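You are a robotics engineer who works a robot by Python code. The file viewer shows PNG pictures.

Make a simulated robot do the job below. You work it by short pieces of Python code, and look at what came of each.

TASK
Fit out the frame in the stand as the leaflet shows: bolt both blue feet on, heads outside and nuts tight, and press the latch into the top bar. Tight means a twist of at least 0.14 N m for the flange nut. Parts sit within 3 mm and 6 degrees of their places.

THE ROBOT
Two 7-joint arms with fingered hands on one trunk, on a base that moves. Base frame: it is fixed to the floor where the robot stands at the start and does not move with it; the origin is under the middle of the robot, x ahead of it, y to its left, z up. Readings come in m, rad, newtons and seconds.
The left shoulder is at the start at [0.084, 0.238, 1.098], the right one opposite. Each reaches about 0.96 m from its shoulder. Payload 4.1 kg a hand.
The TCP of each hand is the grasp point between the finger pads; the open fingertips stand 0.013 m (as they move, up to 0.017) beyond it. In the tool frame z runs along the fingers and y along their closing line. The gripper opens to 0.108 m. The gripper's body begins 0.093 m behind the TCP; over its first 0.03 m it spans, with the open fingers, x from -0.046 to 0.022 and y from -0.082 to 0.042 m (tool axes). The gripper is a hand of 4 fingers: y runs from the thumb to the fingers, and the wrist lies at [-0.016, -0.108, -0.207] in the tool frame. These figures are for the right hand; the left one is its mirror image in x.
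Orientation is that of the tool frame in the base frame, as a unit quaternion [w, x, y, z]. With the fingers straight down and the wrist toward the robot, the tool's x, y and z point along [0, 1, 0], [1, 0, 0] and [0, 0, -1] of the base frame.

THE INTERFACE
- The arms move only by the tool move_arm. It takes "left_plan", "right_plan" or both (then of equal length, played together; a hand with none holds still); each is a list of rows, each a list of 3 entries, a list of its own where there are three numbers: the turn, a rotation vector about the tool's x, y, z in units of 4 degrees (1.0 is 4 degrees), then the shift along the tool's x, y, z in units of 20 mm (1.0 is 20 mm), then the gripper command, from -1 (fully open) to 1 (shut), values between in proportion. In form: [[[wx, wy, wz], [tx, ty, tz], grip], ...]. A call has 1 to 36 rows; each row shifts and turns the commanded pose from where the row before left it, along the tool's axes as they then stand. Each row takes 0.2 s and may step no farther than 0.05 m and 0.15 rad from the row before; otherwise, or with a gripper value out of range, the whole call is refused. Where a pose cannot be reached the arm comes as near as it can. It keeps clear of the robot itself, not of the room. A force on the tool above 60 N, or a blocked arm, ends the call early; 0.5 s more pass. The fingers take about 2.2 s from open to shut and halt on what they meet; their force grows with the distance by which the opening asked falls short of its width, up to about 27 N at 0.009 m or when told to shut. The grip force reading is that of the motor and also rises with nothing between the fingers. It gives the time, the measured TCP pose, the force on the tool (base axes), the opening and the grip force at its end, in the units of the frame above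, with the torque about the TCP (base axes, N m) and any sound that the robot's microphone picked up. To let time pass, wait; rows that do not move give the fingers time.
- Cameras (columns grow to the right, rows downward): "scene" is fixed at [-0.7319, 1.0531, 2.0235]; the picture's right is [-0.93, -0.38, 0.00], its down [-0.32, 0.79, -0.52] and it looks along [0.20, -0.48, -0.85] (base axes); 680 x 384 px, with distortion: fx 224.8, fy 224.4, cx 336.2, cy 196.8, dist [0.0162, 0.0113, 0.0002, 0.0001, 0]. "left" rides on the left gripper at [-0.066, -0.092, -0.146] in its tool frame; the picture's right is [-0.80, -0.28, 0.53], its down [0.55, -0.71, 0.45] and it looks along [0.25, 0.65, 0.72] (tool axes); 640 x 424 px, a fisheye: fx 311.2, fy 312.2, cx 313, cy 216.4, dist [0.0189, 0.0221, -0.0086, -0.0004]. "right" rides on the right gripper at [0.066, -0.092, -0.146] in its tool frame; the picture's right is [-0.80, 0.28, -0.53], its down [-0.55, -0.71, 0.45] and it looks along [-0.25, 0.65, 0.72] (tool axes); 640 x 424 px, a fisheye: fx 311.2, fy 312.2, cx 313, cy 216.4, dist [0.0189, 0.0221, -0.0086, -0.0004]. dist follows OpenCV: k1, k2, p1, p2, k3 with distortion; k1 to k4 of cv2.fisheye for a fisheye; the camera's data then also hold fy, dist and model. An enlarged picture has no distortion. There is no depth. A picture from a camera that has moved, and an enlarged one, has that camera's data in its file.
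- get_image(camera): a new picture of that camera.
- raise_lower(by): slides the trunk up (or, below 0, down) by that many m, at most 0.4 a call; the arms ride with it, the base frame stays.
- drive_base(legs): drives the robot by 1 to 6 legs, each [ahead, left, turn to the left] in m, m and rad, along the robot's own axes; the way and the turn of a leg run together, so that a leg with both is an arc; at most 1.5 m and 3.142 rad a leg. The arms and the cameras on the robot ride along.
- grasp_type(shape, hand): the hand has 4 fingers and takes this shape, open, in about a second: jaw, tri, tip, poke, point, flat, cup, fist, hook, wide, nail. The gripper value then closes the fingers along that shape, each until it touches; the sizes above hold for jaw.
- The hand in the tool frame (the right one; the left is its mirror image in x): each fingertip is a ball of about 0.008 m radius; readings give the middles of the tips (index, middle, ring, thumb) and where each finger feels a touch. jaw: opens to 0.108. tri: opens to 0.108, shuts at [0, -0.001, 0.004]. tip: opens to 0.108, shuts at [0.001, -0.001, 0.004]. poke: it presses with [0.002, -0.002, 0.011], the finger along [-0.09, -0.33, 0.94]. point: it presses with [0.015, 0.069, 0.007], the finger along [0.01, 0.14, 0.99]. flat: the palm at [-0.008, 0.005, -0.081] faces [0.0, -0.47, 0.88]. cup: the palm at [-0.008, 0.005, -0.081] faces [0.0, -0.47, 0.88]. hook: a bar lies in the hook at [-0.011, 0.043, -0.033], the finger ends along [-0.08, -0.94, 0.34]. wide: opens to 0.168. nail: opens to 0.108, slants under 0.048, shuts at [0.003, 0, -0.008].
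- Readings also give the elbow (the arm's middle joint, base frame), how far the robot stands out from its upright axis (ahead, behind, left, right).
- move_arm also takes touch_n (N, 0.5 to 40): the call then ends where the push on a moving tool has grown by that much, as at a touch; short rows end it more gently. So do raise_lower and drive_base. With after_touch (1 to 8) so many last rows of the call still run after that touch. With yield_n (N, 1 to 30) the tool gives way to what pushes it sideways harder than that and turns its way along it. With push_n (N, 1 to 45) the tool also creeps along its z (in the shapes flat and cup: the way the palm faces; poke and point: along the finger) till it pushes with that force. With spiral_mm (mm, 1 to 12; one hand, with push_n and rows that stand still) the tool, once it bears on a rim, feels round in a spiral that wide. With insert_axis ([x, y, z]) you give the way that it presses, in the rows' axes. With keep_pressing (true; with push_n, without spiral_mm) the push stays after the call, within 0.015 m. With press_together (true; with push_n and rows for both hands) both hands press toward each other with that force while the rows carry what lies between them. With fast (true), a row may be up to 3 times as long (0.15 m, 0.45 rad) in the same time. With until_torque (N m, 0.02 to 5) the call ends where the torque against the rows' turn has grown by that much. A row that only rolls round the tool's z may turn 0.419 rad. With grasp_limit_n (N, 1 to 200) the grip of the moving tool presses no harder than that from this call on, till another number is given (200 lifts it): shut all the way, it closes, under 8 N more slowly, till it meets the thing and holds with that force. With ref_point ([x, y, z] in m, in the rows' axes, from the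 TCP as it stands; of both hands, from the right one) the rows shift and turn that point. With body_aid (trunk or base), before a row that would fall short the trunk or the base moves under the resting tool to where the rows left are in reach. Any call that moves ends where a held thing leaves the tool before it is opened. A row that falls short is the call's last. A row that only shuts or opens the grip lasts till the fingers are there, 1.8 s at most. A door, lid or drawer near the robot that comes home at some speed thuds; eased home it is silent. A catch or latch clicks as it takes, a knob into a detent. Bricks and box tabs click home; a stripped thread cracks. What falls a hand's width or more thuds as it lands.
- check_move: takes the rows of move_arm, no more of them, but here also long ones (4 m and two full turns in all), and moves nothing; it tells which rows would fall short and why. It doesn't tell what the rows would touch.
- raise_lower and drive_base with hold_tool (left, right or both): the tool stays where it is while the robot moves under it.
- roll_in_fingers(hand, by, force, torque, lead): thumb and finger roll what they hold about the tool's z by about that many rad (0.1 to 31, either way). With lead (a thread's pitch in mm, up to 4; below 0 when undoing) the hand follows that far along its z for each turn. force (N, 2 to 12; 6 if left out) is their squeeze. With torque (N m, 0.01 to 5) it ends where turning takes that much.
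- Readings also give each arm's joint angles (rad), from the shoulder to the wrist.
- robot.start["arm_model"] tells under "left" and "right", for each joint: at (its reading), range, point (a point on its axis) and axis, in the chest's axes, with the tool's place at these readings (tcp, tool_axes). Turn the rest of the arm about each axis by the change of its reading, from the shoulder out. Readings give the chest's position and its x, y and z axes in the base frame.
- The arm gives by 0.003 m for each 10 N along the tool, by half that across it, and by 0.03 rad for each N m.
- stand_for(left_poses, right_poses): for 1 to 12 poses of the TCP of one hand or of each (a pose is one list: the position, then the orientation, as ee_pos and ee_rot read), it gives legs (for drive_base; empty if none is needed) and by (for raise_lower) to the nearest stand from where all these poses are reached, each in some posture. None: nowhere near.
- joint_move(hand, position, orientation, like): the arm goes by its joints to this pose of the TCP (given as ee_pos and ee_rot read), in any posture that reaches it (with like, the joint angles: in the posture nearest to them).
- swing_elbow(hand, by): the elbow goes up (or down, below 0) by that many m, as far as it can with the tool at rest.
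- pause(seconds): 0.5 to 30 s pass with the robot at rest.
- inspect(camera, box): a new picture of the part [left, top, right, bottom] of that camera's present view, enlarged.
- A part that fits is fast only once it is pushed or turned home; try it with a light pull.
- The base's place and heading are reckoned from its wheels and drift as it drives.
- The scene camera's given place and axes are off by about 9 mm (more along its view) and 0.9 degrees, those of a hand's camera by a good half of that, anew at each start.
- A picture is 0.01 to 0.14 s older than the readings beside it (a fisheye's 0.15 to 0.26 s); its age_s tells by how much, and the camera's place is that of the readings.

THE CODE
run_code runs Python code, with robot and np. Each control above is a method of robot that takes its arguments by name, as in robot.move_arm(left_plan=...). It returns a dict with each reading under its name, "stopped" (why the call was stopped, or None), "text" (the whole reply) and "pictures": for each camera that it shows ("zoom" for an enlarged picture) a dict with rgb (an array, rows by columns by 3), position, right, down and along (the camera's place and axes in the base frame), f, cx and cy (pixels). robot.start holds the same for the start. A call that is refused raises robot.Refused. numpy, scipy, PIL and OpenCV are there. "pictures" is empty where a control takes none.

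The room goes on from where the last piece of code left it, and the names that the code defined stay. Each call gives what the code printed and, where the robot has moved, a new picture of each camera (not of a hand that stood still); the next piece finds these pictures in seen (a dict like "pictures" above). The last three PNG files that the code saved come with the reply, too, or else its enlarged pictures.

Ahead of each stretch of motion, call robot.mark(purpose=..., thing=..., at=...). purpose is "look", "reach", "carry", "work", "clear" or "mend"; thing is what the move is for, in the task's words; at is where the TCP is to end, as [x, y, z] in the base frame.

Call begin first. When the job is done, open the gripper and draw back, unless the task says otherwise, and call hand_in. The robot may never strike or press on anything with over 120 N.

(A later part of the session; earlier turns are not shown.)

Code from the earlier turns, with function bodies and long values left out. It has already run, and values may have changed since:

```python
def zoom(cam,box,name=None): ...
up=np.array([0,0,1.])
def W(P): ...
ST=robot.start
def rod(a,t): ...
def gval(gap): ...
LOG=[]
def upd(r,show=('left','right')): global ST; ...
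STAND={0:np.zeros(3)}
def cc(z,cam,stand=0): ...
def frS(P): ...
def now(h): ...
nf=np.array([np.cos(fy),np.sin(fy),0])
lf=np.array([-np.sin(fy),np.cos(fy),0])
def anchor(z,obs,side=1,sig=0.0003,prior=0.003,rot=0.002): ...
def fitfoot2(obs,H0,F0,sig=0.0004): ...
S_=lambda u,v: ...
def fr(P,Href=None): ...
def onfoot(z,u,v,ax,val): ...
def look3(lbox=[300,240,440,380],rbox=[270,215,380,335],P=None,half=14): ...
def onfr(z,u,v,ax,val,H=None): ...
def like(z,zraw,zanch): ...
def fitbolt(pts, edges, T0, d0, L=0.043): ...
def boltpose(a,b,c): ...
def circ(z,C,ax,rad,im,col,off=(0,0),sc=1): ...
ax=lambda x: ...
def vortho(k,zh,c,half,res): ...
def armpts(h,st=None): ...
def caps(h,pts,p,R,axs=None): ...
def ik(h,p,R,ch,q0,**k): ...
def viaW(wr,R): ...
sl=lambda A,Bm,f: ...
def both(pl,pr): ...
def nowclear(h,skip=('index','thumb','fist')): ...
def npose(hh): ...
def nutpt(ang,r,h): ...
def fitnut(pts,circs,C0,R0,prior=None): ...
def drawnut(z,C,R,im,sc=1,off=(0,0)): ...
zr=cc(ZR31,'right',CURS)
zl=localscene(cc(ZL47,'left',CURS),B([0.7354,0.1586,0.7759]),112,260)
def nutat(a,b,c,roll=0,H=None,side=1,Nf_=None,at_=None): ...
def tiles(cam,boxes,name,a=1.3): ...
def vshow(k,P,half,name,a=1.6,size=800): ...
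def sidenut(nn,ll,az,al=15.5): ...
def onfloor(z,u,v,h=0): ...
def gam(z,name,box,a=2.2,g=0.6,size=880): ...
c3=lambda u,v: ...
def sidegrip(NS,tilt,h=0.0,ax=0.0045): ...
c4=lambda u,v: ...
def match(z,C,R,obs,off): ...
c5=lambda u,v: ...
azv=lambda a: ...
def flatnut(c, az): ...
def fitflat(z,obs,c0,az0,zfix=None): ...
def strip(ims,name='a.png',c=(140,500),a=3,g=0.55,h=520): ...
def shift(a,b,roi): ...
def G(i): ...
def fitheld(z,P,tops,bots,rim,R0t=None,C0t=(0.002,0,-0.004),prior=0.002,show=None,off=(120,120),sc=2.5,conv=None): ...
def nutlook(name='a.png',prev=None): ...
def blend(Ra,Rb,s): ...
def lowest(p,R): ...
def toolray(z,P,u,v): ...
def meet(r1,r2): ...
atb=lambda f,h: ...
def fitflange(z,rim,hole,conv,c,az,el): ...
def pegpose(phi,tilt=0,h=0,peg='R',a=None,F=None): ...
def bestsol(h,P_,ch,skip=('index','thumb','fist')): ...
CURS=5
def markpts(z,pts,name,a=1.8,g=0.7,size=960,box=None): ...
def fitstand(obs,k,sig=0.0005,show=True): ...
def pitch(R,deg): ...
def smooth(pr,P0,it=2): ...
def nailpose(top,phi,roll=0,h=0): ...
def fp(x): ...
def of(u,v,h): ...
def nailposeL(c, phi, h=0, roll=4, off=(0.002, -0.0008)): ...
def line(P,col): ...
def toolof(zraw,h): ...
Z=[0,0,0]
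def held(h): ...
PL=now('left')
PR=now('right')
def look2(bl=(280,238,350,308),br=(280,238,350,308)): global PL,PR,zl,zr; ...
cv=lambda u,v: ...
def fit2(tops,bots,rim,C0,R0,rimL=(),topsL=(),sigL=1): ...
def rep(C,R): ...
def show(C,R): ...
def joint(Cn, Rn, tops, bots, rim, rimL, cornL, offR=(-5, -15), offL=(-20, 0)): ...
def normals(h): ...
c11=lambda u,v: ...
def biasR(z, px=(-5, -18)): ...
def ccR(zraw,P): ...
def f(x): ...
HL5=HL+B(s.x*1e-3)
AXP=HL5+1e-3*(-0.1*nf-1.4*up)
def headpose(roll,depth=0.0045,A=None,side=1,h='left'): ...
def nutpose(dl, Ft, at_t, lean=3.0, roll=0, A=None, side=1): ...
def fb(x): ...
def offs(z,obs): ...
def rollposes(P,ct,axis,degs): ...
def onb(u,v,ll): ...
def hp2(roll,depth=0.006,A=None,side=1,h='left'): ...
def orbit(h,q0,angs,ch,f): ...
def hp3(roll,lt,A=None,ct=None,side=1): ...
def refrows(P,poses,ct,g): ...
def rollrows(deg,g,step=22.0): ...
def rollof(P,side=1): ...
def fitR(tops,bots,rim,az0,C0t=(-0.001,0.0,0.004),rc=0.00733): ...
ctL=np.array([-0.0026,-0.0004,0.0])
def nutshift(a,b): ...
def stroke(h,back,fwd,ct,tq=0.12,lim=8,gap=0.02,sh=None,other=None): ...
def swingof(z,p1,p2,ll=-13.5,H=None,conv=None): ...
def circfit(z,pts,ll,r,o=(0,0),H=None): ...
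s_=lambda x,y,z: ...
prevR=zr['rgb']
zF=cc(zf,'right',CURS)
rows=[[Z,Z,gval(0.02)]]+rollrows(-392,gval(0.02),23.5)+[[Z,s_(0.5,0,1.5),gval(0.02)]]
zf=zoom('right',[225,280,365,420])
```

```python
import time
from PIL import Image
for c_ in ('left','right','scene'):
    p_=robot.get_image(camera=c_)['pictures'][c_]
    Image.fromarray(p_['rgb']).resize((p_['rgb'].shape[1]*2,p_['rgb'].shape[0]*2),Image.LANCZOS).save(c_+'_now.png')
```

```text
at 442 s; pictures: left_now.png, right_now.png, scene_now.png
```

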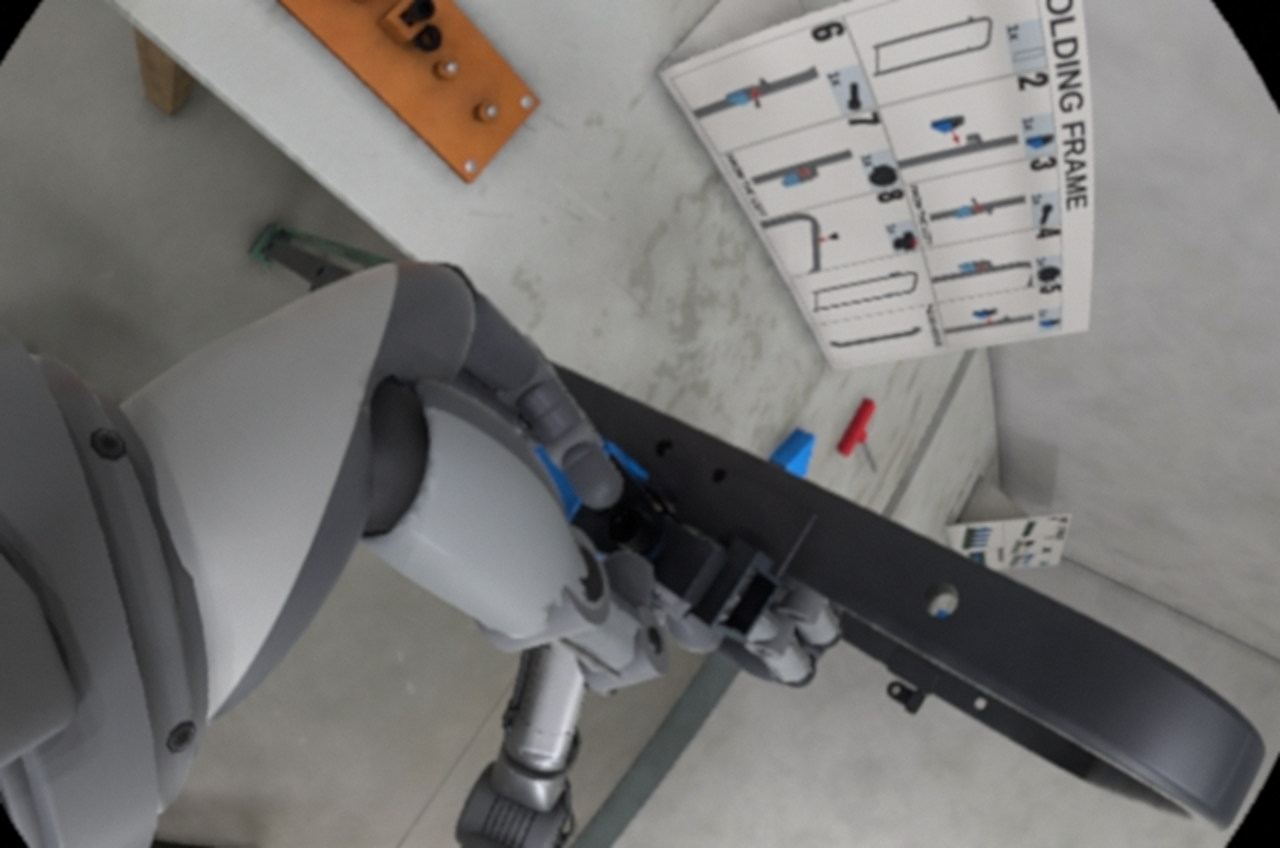

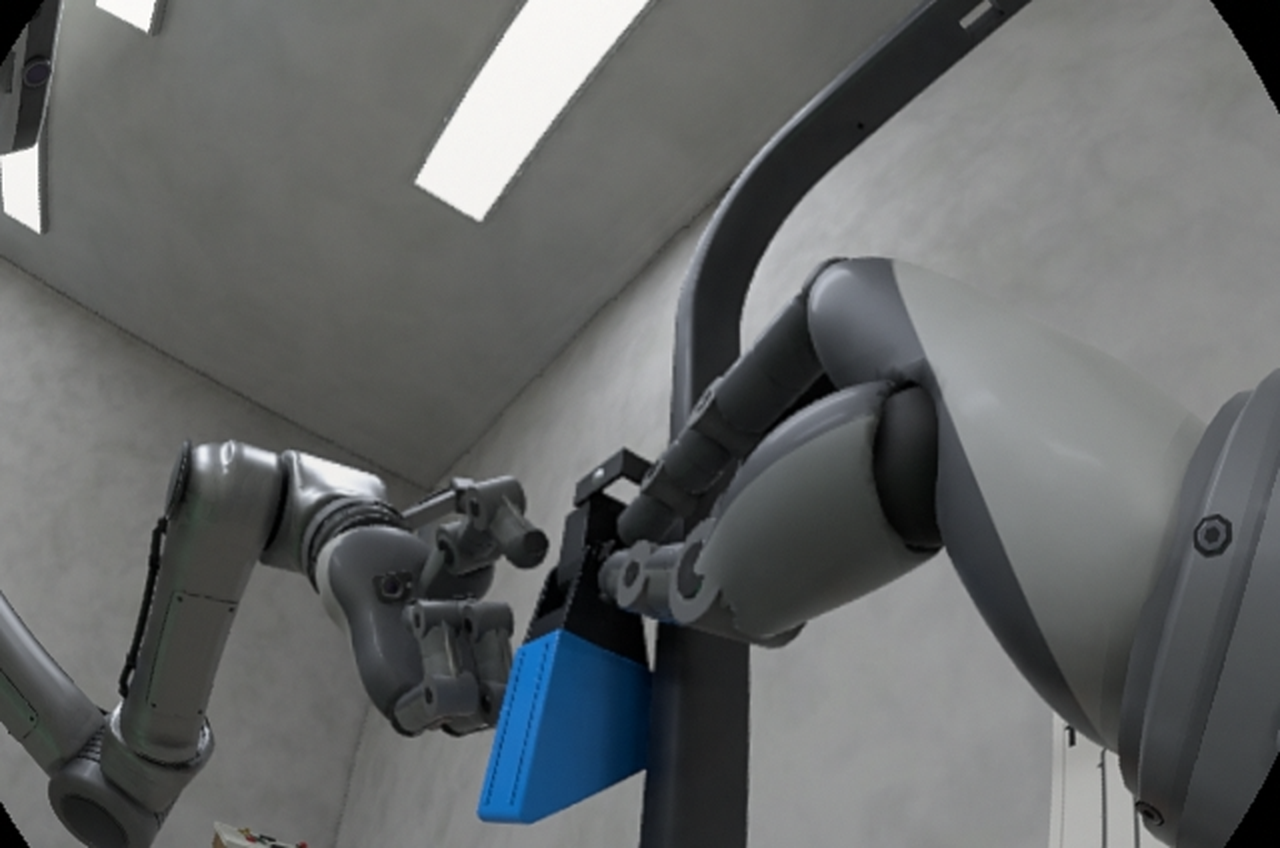

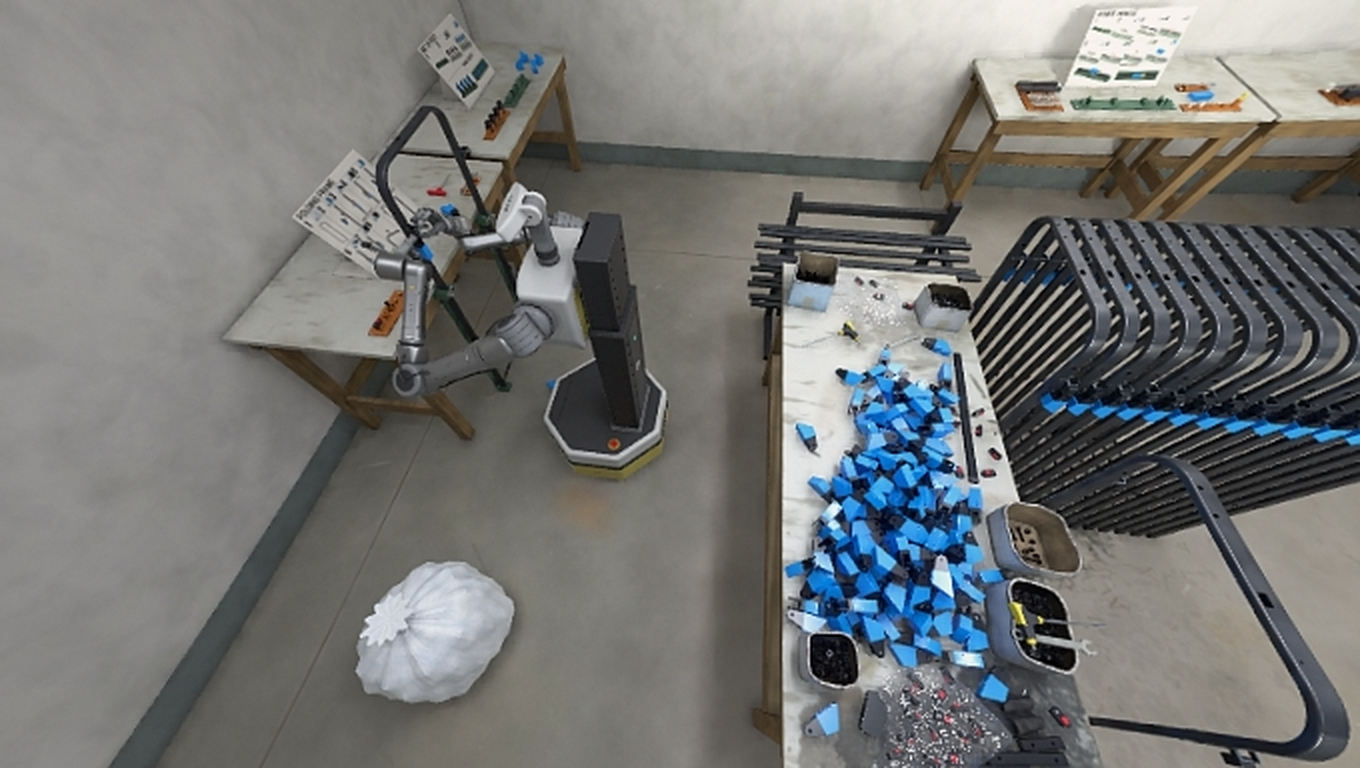

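```python
for i,e in enumerate(LOG):
    if i>len(LOG)-42:
        P=frS((np.array(e['right_ee_pos']),np.eye(3)))[0]; Q=frS((np.array(e['left_ee_pos']),np.eye(3)))[0]
        Rz=rod(up,STAND[CURS][2]); F=lambda v:np.array([(Rz@np.array(v))@a for a in (nf,lf,up)])
        print(i,e['t'],'R',fr(P,HL5),'gap',e['right_finger_gap'],'gf',e['right_grip_force'],'F',F(e['right_force']).round(0),'Tl',F(e['right_torque'])[1].round(2),'| L',fr(Q,HL5),'gap',e['left_finger_gap'],'gf',e['left_grip_force'],'F',F(e['left_force']).round(0),'Tl',F(e['left_torque'])[1].round(2),(e['stopped'] or '')[:30])
look2((270,225,370,325),(270,225,370,325))
print(fr(PL[0],HL5),fr(PR[0],HL5)); print(np.stack([nf,lf,up])@PR[1]); print(np.stack([nf,lf,up])@PL[1]); print(fr(AXP,HL5))
```

```text
104 300.8 R [-73.9 -43.3   2.4] gap 0.0076 gf 2.6 F [ 1. -1.  0.] Tl -0.01 | L [-75.5 -35.2   0.8] gap 0.0044 gf 5.0 F [-1.  2.  0.] Tl 0.0 
105 305.5 R [  0.2 -34.5  -3. ] gap 0.0065 gf 2.7 F [ 0. -1. -0.] Tl 0.01 | L [-0.6 17.2 -3.2] gap 0.005 gf 5.1 F [ 1.  3. -1.] Tl -0.02 
106 308.0 R [ -3.6 -30.2  -1.7] gap 0.0073 gf 2.7 F [ 0. -1. -0.] Tl -0.01 | L [-0.8 17.4 -3. ] gap 0.0065 gf 4.9 F [1. 1. 0.] Tl -0.02 stopped in row 8 (right hand):
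107 311.6 R [ -3.7 -28.8  -0.3] gap 0.0068 gf 2.7 F [-3. -1.  1.] Tl -0.01 | L [ 0.9 19.5 -1.3] gap 0.0062 gf 4.6 F [4. 4. 5.] Tl 0.04 
108 312.9 R [ -2.3 -29.9  -1.7] gap 0.0069 gf 2.8 F [-3. -1.  2.] Tl -0.07 | L [ 2.6 19.6  1. ] gap 0.0045 gf 5.5 F [-0.  4.  2.] Tl 0.01 
109 325.7 R [ -2.2 -30.3  -1.5] gap 0.0046 gf 2.2 F [-2. -0.  1.] Tl 0.01 | L [ 1.5 21.7 -0.2] gap 0.0002 gf 5.6 F [ 0.  1. -2.] Tl -0.03 the grip shut on nothing
110 329.6 R [ -2.7 -30.3  -1.3] gap 0.0046 gf 2.9 F [-2. -0.  0.] Tl -0.02 | L [-3.7 14.6 -2.6] gap 0.0233 gf 0.1 F [ 0.  0. -0.] Tl 0.01 
111 331.9 R [ -3.1 -28.5  -0.8] gap 0.0046 gf 2.3 F [-2. -0.  1.] Tl -0.02 | L [-2.4 17.7 -1.8] gap 0.0053 gf 3.6 F [-1.  2. -1.] Tl -0.04 
112 333.4 R [ -3.1 -28.5  -0.7] gap 0.0044 gf 2.4 F [-3. -0.  1.] Tl 0.0 | L [-3.  19.5 -1.4] gap 0.0047 gf 3.9 F [1. 2. 2.] Tl 0.01 
113 334.1 R [ -3.6 -28.6  -0.5] gap 0.0049 gf 1.6 F [-1. -1.  1.] Tl 0.01 | L [-2.9 19.4 -1.8] gap 0.0053 gf 4.3 F [1. 0. 1.] Tl -0.02 
114 337.2 R [ -3.6 -28.6  -0.6] gap 0.0056 gf 1.5 F [-1.  1.  1.] Tl -0.01 | L [-2.  15.5 -1.7] gap 0.0065 gf 4.5 F [-1.  2.  0.] Tl 0.04 
115 340.3 R [ -5.5 -29.9  -1.2] gap 0.004 gf 1.0 F [-5. -1.  1.] Tl -0.02 | L [-3.4 19.2  2.9] gap 0.0061 gf 10.3 F [3. 3. 1.] Tl 0.05 
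116 342.8 R [ -1.  -30.3  -4.1] gap 0.0235 gf 0.1 F [-2. -2. -7.] Tl -0.12 | L [-3.4 19.   2.5] gap 0.0067 gf 9.7 F [1. 3. 1.] Tl 0.0 
117 347.8 R [  0.  -30.6  -5.7] gap 0.0221 gf 0.1 F [ -2.  -4. -11.] Tl -0.07 | L [-4.  12.7 -3.6] gap 0.0245 gf 0.1 F [1. 1. 1.] Tl 0.02 
118 353.0 R [  1.4 -28.7  -1.3] gap 0.0169 gf 6.2 F [-0. -0. -0.] Tl -0.0 | L [-4.4 13.  -3.5] gap 0.0246 gf 0.1 F [ 0. -0. -0.] Tl 0.0 
119 356.9 R [  1.4 -28.9  -1.4] gap 0.0163 gf 6.0 F [-1. -2.  0.] Tl -0.03 | L [ 1.7 16.7  0.1] gap 0.0081 gf 5.0 F [-0.  5.  0.] Tl -0.01 
120 359.3 R [  1.6 -28.5  -1.1] gap 0.0163 gf 5.7 F [ 2. -1.  1.] Tl -0.06 | L [-0.4 16.  -2.9] gap 0.0099 gf 5.1 F [-2.  4.  1.] Tl 0.03 
121 366.4 R [  1.5 -28.9  -1.4] gap 0.0163 gf 6.3 F [ 0. -1.  1.] Tl -0.0 | L [-1.6 17.  -2.8] gap 0.0057 gf 4.5 F [-1.  3. -0.] Tl 0.04 
122 370.6 R [  1.6 -28.6  -1.2] gap 0.0121 gf 5.9 F [-0. -1.  1.] Tl -0.03 | L [-0.  16.8 -5.1] gap 0.0053 gf 5.0 F [-1.  6. -1.] Tl -0.01 
123 371.1 R [  1.5 -26.3  -2. ] gap 0.0143 gf 6.4 F [-1. -3.  0.] Tl -0.02 | L [ 0.1 16.8 -5. ] gap 0.0052 gf 4.7 F [-0.  6. -1.] Tl 0.01 
124 377.8 R [  2.9 -28.7  -2.7] gap 0.0059 gf 6.1 F [-1. -2. -0.] Tl -0.02 | L [-2.2 15.  -2.5] gap 0.0077 gf 8.1 F [-0.  1.  0.] Tl 0.01 stopped in row 21 (right hand)
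125 377.8 R [  2.9 -28.7  -2.7] gap 0.0059 gf 6.1 F [-1. -2. -0.] Tl -0.02 | L [-2.2 15.  -2.5] gap 0.0077 gf 8.1 F [-0.  1.  0.] Tl 0.01 stopped in row 21 (right hand)
126 379.0 R [  0.6 -29.8  -2.1] gap 0.0002 gf 6.0 F [ 1. -3.  0.] Tl 0.0 | L [-2.4 15.4 -2.6] gap 0.0078 gf 7.8 F [0. 2. 0.] Tl -0.02 stopped in row 4 (right hand):
127 379.7 R [  0.6 -29.7  -2.3] gap 0.0002 gf 14.2 F [ 0. -3.  0.] Tl -0.01 | L [-2.4 15.4 -2.6] gap 0.0078 gf 7.9 F [-1.  1.  0.] Tl 0.04 
128 383.8 R [  0.3 -30.   -1.8] gap 0.0002 gf 5.0 F [-0. -3. -0.] Tl -0.02 | L [-1.4 14.9 -2.4] gap 0.0051 gf 7.9 F [2. 1. 4.] Tl 0.03 
129 390.0 R [  0.7 -29.6  -1.9] gap 0.0002 gf 13.4 F [-1. -3. -0.] Tl 0.04 | L [-2.3 19.  -0.9] gap 0.0202 gf 0.1 F [-0. -0. -0.] Tl 0.01 
130 391.4 R [ -1.  -26.5  -3.2] gap 0.0097 gf 0.1 F [-1.  0.  0.] Tl -0.0 | L [-2.1 19.1 -1.2] gap 0.0202 gf 0.1 F [0. 1. 0.] Tl -0.02 
131 393.2 R [  0.8 -24.2  -3.6] gap 0.0114 gf 0.0 F [-0. -1. -0.] Tl -0.01 | L [-2.  19.2 -1.3] gap 0.0202 gf 0.1 F [ 0. -0. -0.] Tl -0.05 stopped in row 6 (right hand):
132 394.7 R [ -0.6 -25.8  -3. ] gap 0.0112 gf 8.2 F [ 1. -6.  0.] Tl -0.04 | L [-2.  18.7 -1.2] gap 0.0202 gf 0.0 F [0. 1. 0.] Tl 0.0 
133 396.0 R [ -0.6 -25.4  -2.6] gap 0.0116 gf 8.4 F [  0. -13.  -0.] Tl -0.02 | L [-2.9 18.2 -2.8] gap 0.0202 gf 0.1 F [-0.  0.  0.] Tl -0.0 
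134 398.3 R [ -0.3 -25.3  -2.5] gap 0.012 gf 8.4 F [  1. -14.  -0.] Tl 0.01 | L [-1.1 21.8 -3.2] gap 0.0075 gf 5.0 F [-1.  4.  2.] Tl 0.02 
135 402.3 R [ -0.9 -25.4  -2.6] gap 0.0124 gf 8.6 F [  2. -15.  -1.] Tl 0.0 | L [-1.  21.4 -3.1] gap 0.0075 gf 5.3 F [-1.  5.  2.] Tl 0.03 
136 409.1 R [ -0.9 -25.3  -2.6] gap 0.0124 gf 7.8 F [  0. -15.  -0.] Tl 0.02 | L [-3.1 21.8 -3.7] gap 0.0072 gf 12.1 F [-0.  2.  1.] Tl -0.03 
137 413.2 R [  0.  -25.5  -1.4] gap 0.0124 gf 7.5 F [  1. -15.  -0.] Tl -0.0 | L [-1.4 22.8 -3.7] gap 0.0054 gf 11.9 F [0. 3. 1.] Tl 0.02 
138 419.9 R [  0.  -25.5  -1.5] gap 0.0124 gf 7.8 F [  1. -15.  -0.] Tl 0.02 | L [-3.4 20.2 -3.7] gap 0.0076 gf 5.3 F [-2.  3.  0.] Tl 0.01 
139 425.1 R [ -0.1 -25.6  -1.4] gap 0.0124 gf 8.4 F [  0. -16.  -0.] Tl 0.02 | L [-2.7 21.  -4.4] gap 0.0077 gf 4.9 F [-1.  3. -2.] Tl -0.02 
140 429.8 R [ -0.1 -25.5  -1.5] gap 0.0124 gf 8.0 F [  0. -15.  -0.] Tl -0.01 | L [-3.1 21.9  0.7] gap 0.0013 gf 20.7 F [ 2.  5. -1.] Tl 0.01 
141 432.3 R [ -0.5 -25.6  -1.4] gap 0.0124 gf 8.4 F [  0. -15.   2.] Tl -0.05 | L [-1.9 21.7 -0.1] gap 0.0018 gf 26.9 F [-0.  6.  0.] Tl 0.08 
142 434.2 R [ -0.6 -25.8  -1. ] gap 0.0124 gf 8.1 F [  1. -17.  -0.] Tl -0.05 | L [-1.4 22.6 -0.6] gap 0.0008 gf 27.0 F [-1.  6. -1.] Tl 0.09 
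143 435.6 R [ -0.9 -31.2  -3.5] gap 0.0085 gf 7.9 F [-0.  1. -1.] Tl 0.01 | L [-0.8 22.1 -0.9] gap 0.0 gf 27.1 F [ 0.  1. -0.] Tl -0.01 stopped in row 5 (right hand):
144 441.9 R [ -1.2 -30.8  -3.4] gap 0.0021 gf 0.1 F [-0.  0.  1.] Tl -0.02 | L [-3.5 19.7 -1. ] gap 0.0196 gf 0.1 F [1. 0. 0.] Tl 0.02 
[-4.4 20.1 -1.3] [ -1.6 -30.   -3. ]
[[-0.9831  0.1673  0.0744]
 [ 0.0599 -0.0899  0.9941]
 [ 0.173   0.9818  0.0784]]
[[-0.8653  0.5013 -0.0011]
 [-0.0005 -0.0031 -1.    ]
 [-0.5013 -0.8653  0.0029]]
[-0.1  0.  -1.4]
at 442 s; pictures: a.png, b.png
```

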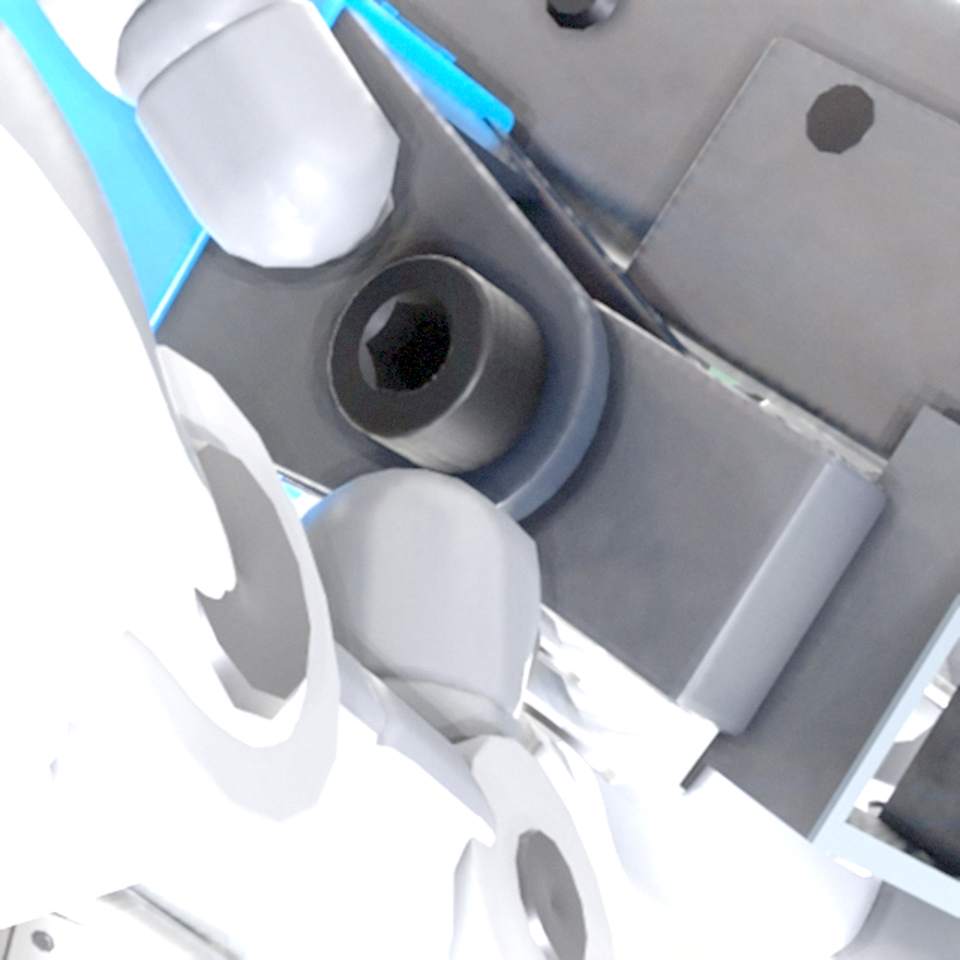

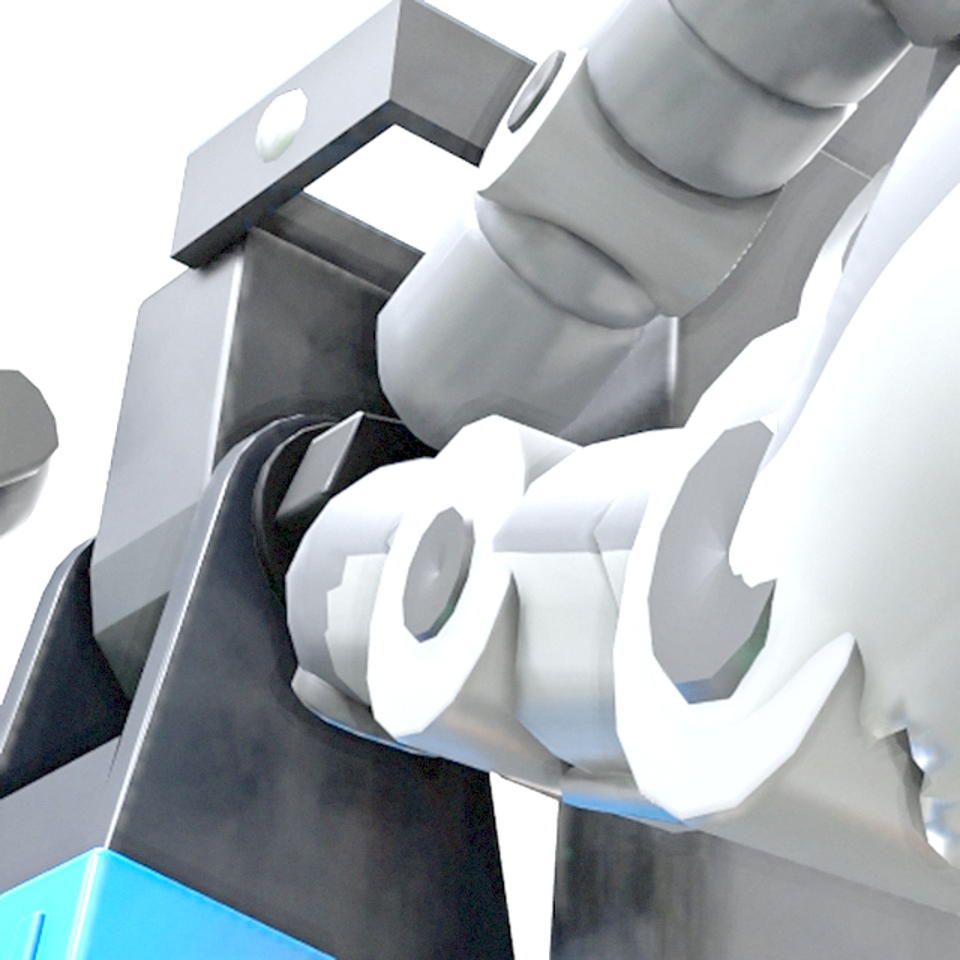

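```python
def Fl(h,key='force'):
    v=rod(up,STAND[CURS][2])@np.array(ST[h+'_'+key]); return np.array([v@nf,v@lf,v[2]]).round(2)
def st(H=None):
    H=HL5 if H is None else H
    for h in ('left','right'):
        print(h,fr(frS((np.array(ST[h+'_ee_pos']),np.eye(3)))[0],H),'gap',ST[h+'_finger_gap'],'gf',ST[h+'_grip_force'],'F',Fl(h),'T',Fl(h,'torque'),'touch',LOG[-1].get(h+'_touch'))
def toolshift(P,dfr): return P[1].T@(np.stack([nf,lf,up],1)@np.array(dfr,float))
PR=now('right'); PL=now('left')
robot.mark(purpose='reach',thing='flange nut',at=(np.array(ST['right_ee_pos'])+0.005*np.array([lf[0],lf[1],0])).tolist())
d1=toolshift(PR,(0.8,2.0,1.3)); d2=toolshift(PR,(0.1,3.0,0.2)); d3=toolshift(PR,(0,2.2,0))
g=gval(0.012)
rows=[[Z,s_(*(d1/2)),g],[Z,s_(*(d1/2)),g],[Z,s_(*(d2/2)),g],[Z,s_(*(d2/2)),g],[Z,s_(*d3),g],[Z,s_(*d3),g]]
r=upd(robot.move_arm(right_plan=rows,touch_n=12),show=()); st(); normals('right')
look2((270,225,370,325),(270,225,370,325))
```

```text
t 443.6 stopped: None
  > right_touch: [[0.0028, 0.0214, -0.0018], -, -, [0.001, -0.0127, 0.0086]]
  > right joints allow a turn about the tool's z of: [4.014, -5.411]
left [-3.7 20.  -1. ] gap 0.0196 gf 0.0 F [0.12 0.07 0.2 ] T [0.   0.01 0.02] touch None
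right [  0.2 -24.2  -1.8] gap 0.0145 gf 0.0 F [ 0.81 -4.67 -0.7 ] T [ 0.1  -0.02 -0.02] touch [[0.0028, 0.0214, -0.0018], None, None, [0.001, -0.0127, 0.0086]]
right 0 [ 1.5  8.6 -4.9] axial tilt -30.0 side 10.0
right 3 [0.7 1.5 5.5] axial tilt 75.0 side 25.0
at 444 s; pictures: scene, right, a.png, b.png
```

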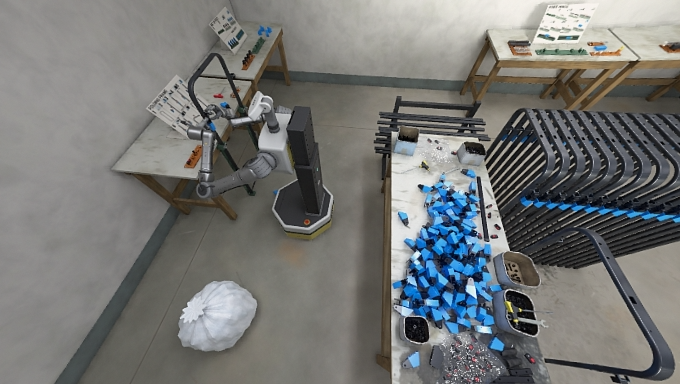

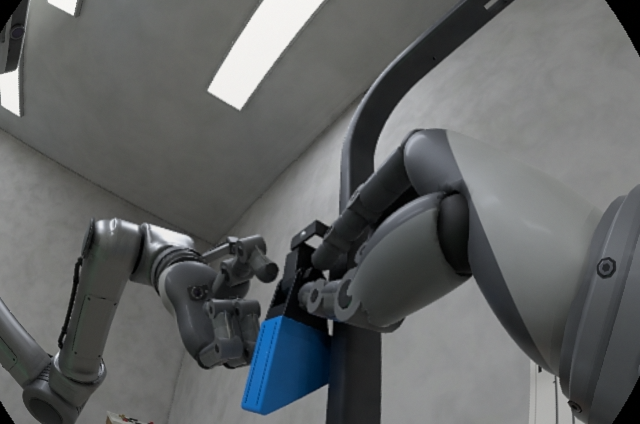

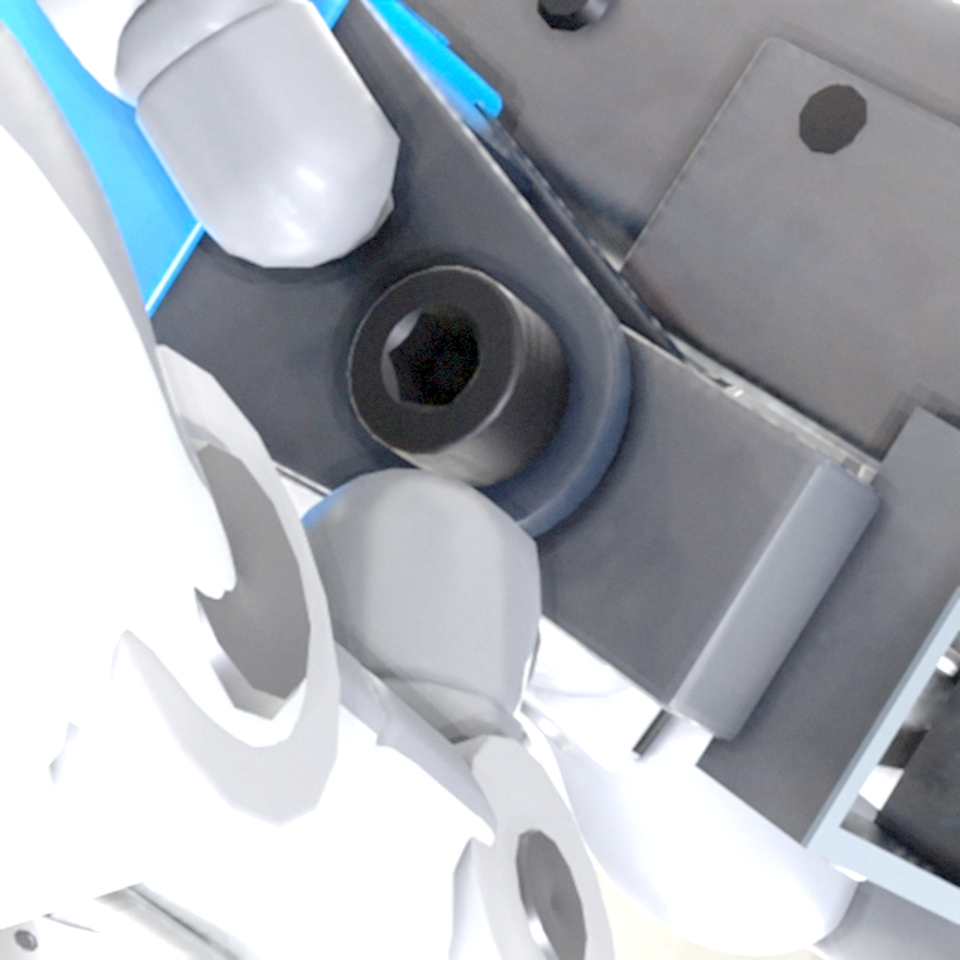

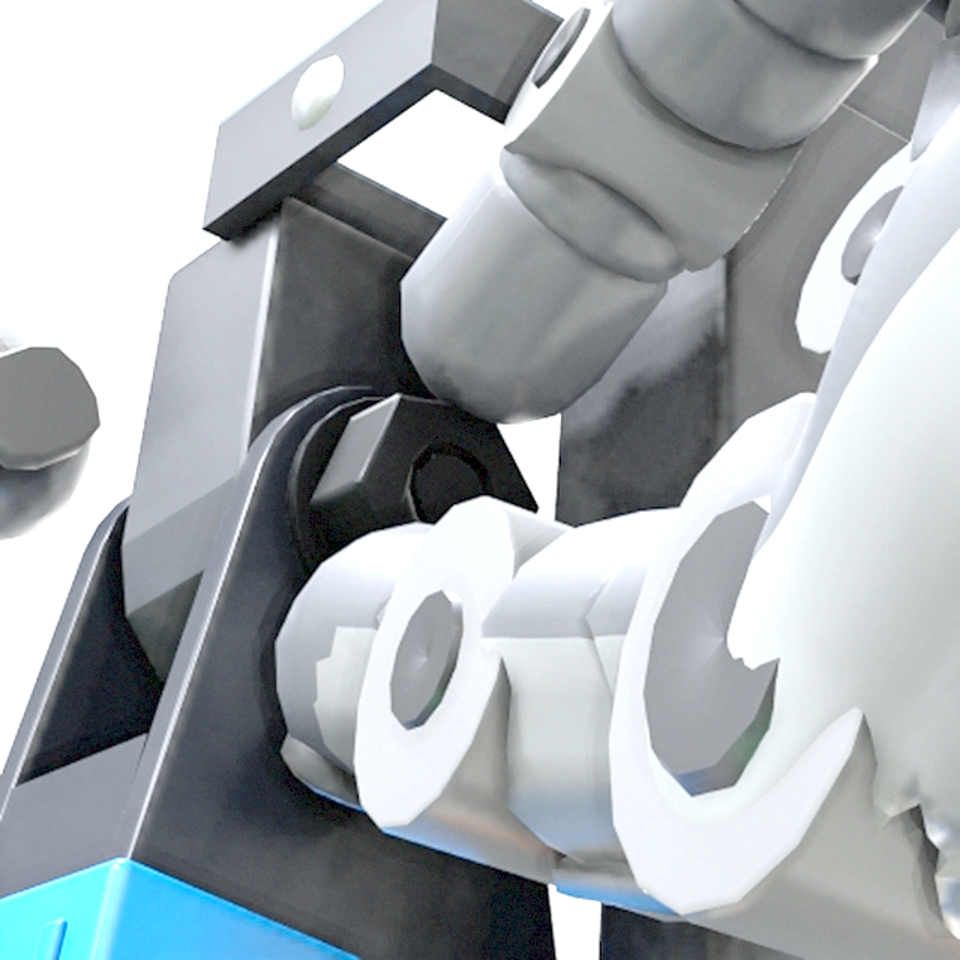

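```python
robot.mark(purpose='work',thing='flange nut',at=ST['right_ee_pos'])
d=toolshift(PR,(0,1.0,0))
r=upd(robot.move_arm(right_plan=[[Z,s_(*d),1.0]]*3,grasp_limit_n=10),show=()); st(); normals('right')
if not r['stopped']:
    r=upd(robot.move_arm(right_plan=[[Z,s_(*d),1.0]]*2+[[Z,Z,1.0]],grasp_limit_n=22),show=()); st(); normals('right')
look2((270,225,370,325),(270,225,370,325))
```

```text
t 444.6 stopped: None
  > right_touch: [[0.0019, 0.0067, 0.0059], -, -, [0.0018, -0.0096, 0.0089]]
  > right joints allow a turn about the tool's z of: [4.014, -5.411]
left [-3.8 19.5 -1.1] gap 0.0196 gf 0.0 F [-0.33  0.3  -0.3 ] T [-0.05  0.01  0.03] touch None
right [ -0.1 -24.1  -1.8] gap 0.0141 gf 5.2 F [  0.71 -10.03   0.  ] T [-0.01  0.01 -0.02] touch [[0.0019, 0.0067, 0.0059], None, None, [0.0018, -0.0096, 0.0089]]
right 0 [ 1.2 -3.2  3.3] axial tilt 46.0 side 21.0
right 3 [0.7 2.9 7.7] axial tilt 69.0 side 14.0
t 445.3 stopped: None
  > right_touch: [[0.0025, 0.0073, 0.0069], -, -, [0.0027, -0.011, 0.0099]]
  > right joints allow a turn about the tool's z of: [4.014, -5.411]
left [-4.1 19.6 -1. ] gap 0.0196 gf 0.1 F [-0.08 -0.29  0.1 ] T [-0.03 -0.01  0.02] touch None
right [ -0.2 -23.9  -1.7] gap 0.0136 gf 4.7 F [  1.19 -15.55   0.3 ] T [-0.06 -0.02  0.05] touch [[0.0025, 0.0073, 0.0069], None, None, [0.0027, -0.011, 0.0099]]
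right 0 [ 1.8 -2.6  4.3] axial tilt 59.0 side 35.0
right 3 [1.9 0.1 8.1] axial tilt 89.0 side 87.0
at 445 s; pictures: scene, a.png, b.png
```

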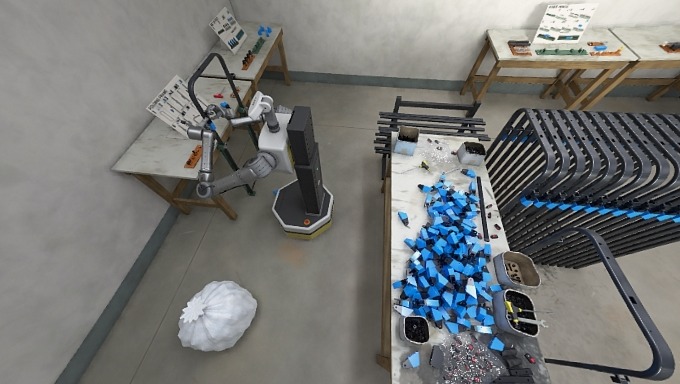

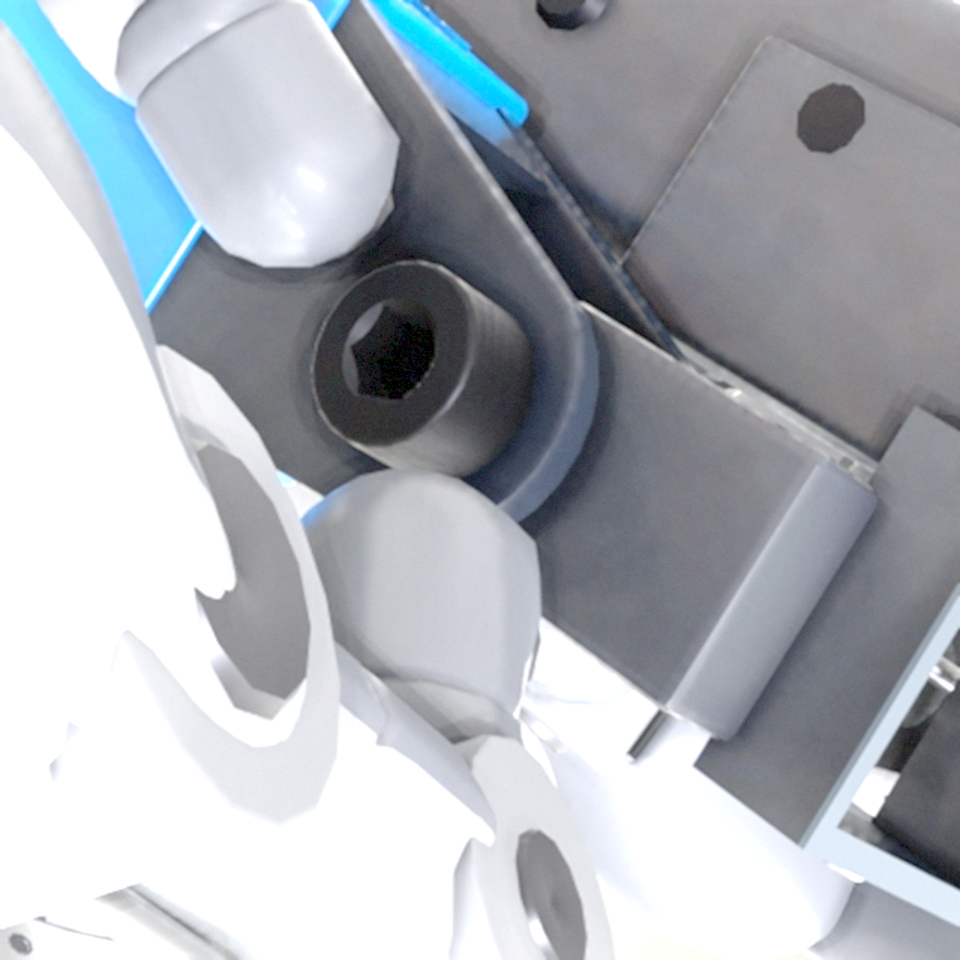

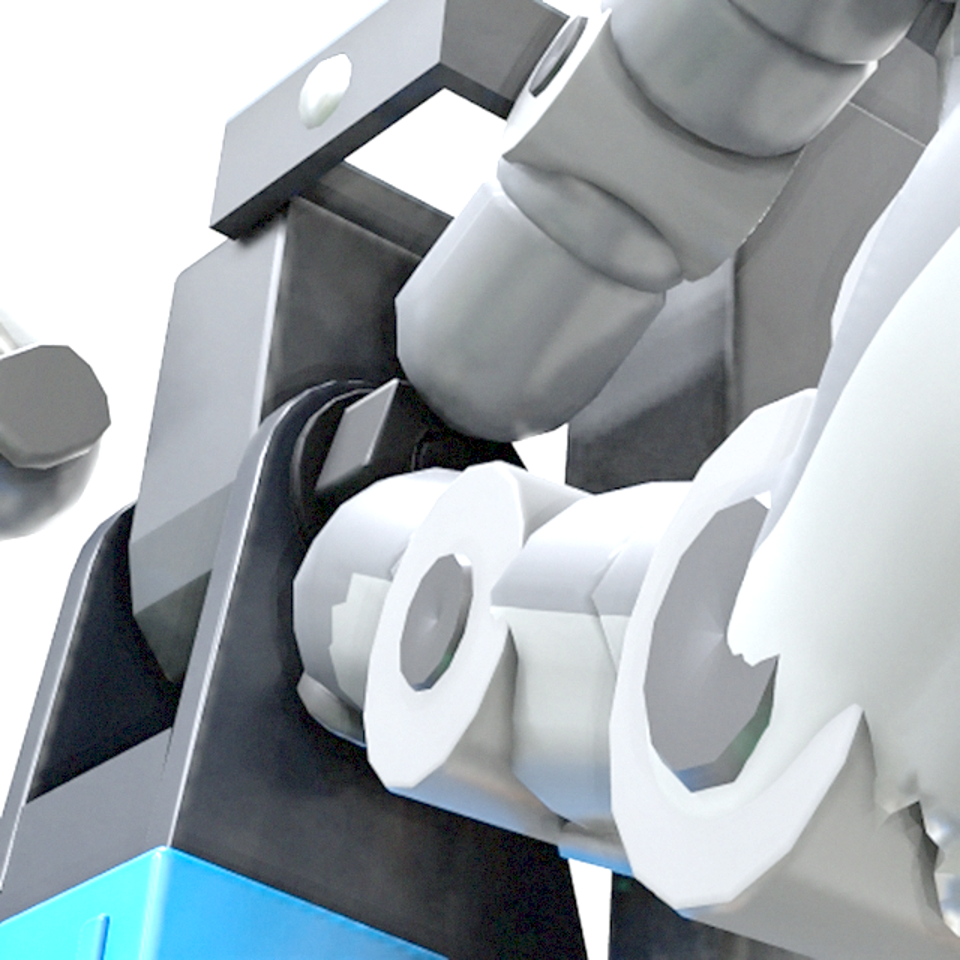

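```python
d=toolshift(PR,(0,-1.0,0))
r=upd(robot.move_arm(right_plan=[[Z,s_(*(d*2)),1.0]]*2+[[Z,s_(*(d*1.3)),1.0]]+[[Z,Z,1.0]]*2,grasp_limit_n=14),show=()); st(); normals('right'); print(ST['right_fingertips'])
look2((270,225,370,325),(270,225,370,325))
```

```text
t 446.7 stopped: None
  > right_touch: [[0.0019, 0.0068, 0.0084], -, -, [0.0012, -0.0062, 0.006]]
  > right joints allow a turn about the tool's z of: [4.014, -5.411]
left [-3.8 19.6 -1.7] gap 0.0196 gf 0.0 F [-0.31  0.39  0.4 ] T [-0.01  0.02 -0.01] touch None
right [ -0.3 -24.6  -1.8] gap 0.0134 gf 5.2 F [ 1.3  -4.39 -0.6 ] T [ 0.06 -0.01  0.01] touch [[0.0019, 0.0068, 0.0084], None, None, [0.0012, -0.0062, 0.006]]
right 0 [ 1.2 -3.1  5.8] axial tilt 62.0 side 21.0
right 3 [0.4 4.9 4.2] axial tilt 41.0 side 5.0
[[0.0007, 0.0099, 0.0026], [-0.0095, -0.0036, -0.0563], [-0.0272, -0.0071, -0.0641], [0.0008, -0.0111, 0.0018]]
at 447 s; pictures: scene, a.png, b.png
```

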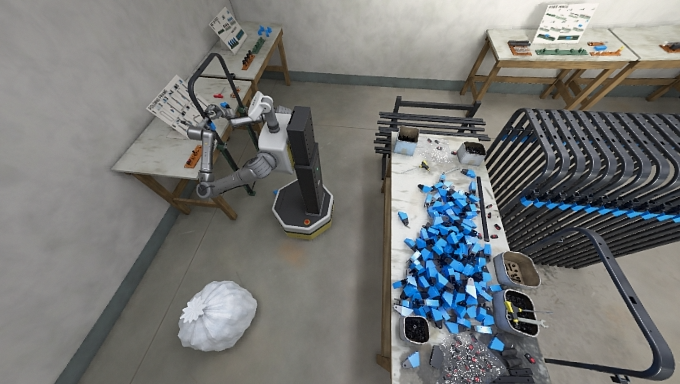

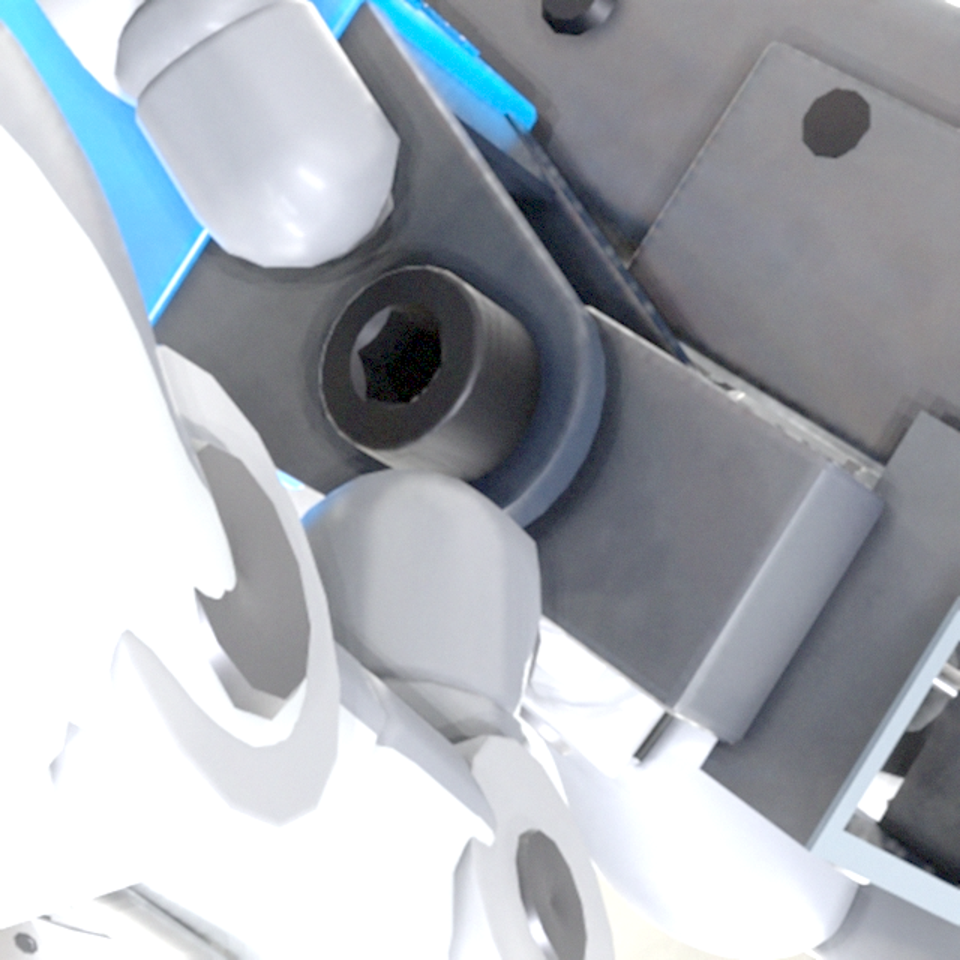

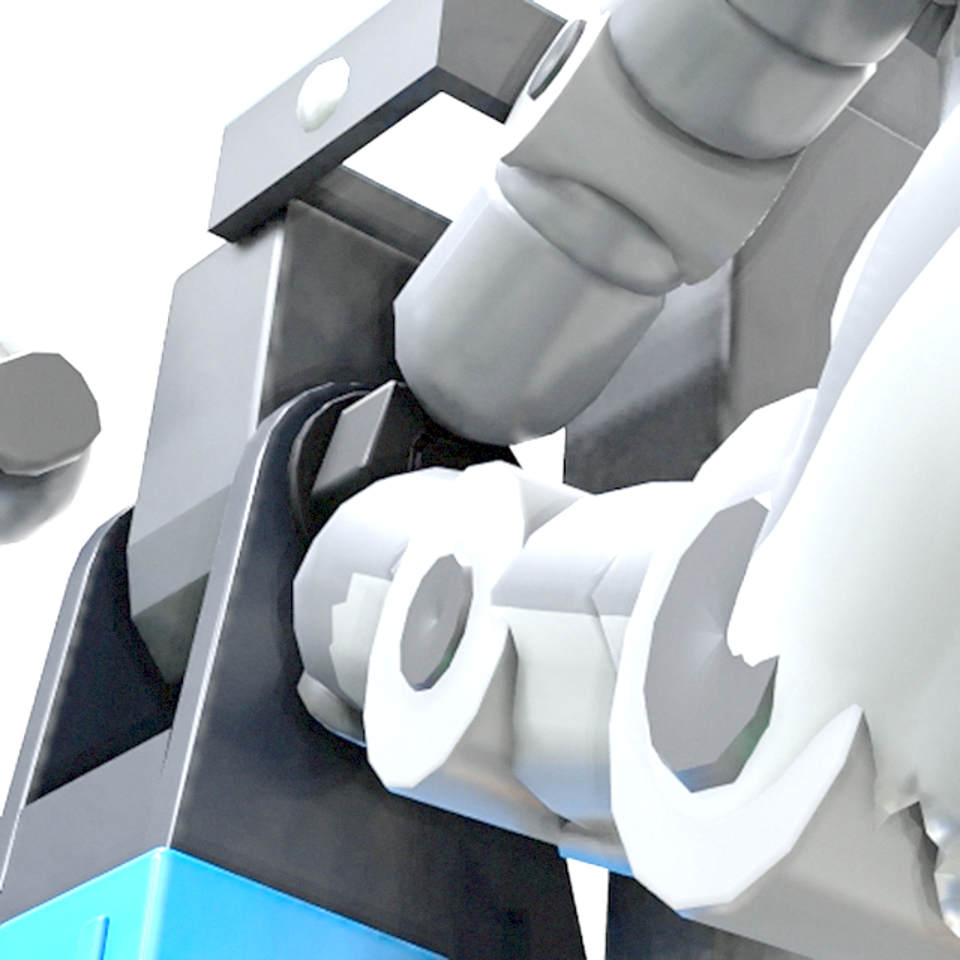

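```python
d=toolshift(PR,(0,-0.9,-0.4))
r=upd(robot.move_arm(right_plan=[[Z,s_(*d),gval(0.0115)],[Z,Z,gval(0.0115)]],grasp_limit_n=18),show=()); st(); print(ST['right_fingertips'])
r=upd(robot.move_arm(right_plan=[[Z,Z,1.0]]*3,grasp_limit_n=18),show=()); st(); normals('right'); print(ST['right_fingertips'])
look2((270,225,370,325),(270,225,370,325))
```

```text
t 448.5 stopped: None
  > right_touch: [[0.0019, 0.0095, 0.0104], -, -, -]
  > right joints allow a turn about the tool's z of: [4.014, -5.411]
left [-3.1 19.4 -0.1] gap 0.0196 gf 0.0 F [-1.21  0.12  0.2 ] T [ 0.03  0.01 -0.01] touch None
right [ -0.5 -26.5  -2.5] gap 0.0101 gf 0.1 F [ 0.24 -2.55 -1.  ] T [-0.01  0.01  0.02] touch [[0.0019, 0.0095, 0.0104], None, None, None]
[[0.0006, 0.011, 0.0043], [-0.0093, -0.004, -0.0523], [-0.0276, -0.0081, -0.0594], [0.0006, -0.0154, 0.0039]]
t 449.7 stopped: None
  > right_touch: [[0.001, 0.0042, 0.0078], -, -, -]
  > right joints allow a turn about the tool's z of: [4.014, -5.411]
left [-2.9 19.5 -0.2] gap 0.0196 gf 0.0 F [ 0.1   0.39 -0.6 ] T [-0.01 -0.02  0.01] touch None
right [  0.2 -25.9  -2.1] gap 0.0072 gf 16.7 F [ 1.2 -8.2  0.3] T [ 0.02  0.03 -0.02] touch [[0.001, 0.0042, 0.0078], None, None, None]
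right 0 [-2.3 -2.5  5.8] axial tilt 67.0 side -43.0
[[0.0033, 0.0067, 0.002], [-0.0085, -0.0039, -0.0561], [-0.0274, -0.0082, -0.0651], [0.0017, -0.0066, 0.0]]
at 450 s; pictures: scene, right, a.png, b.png
```

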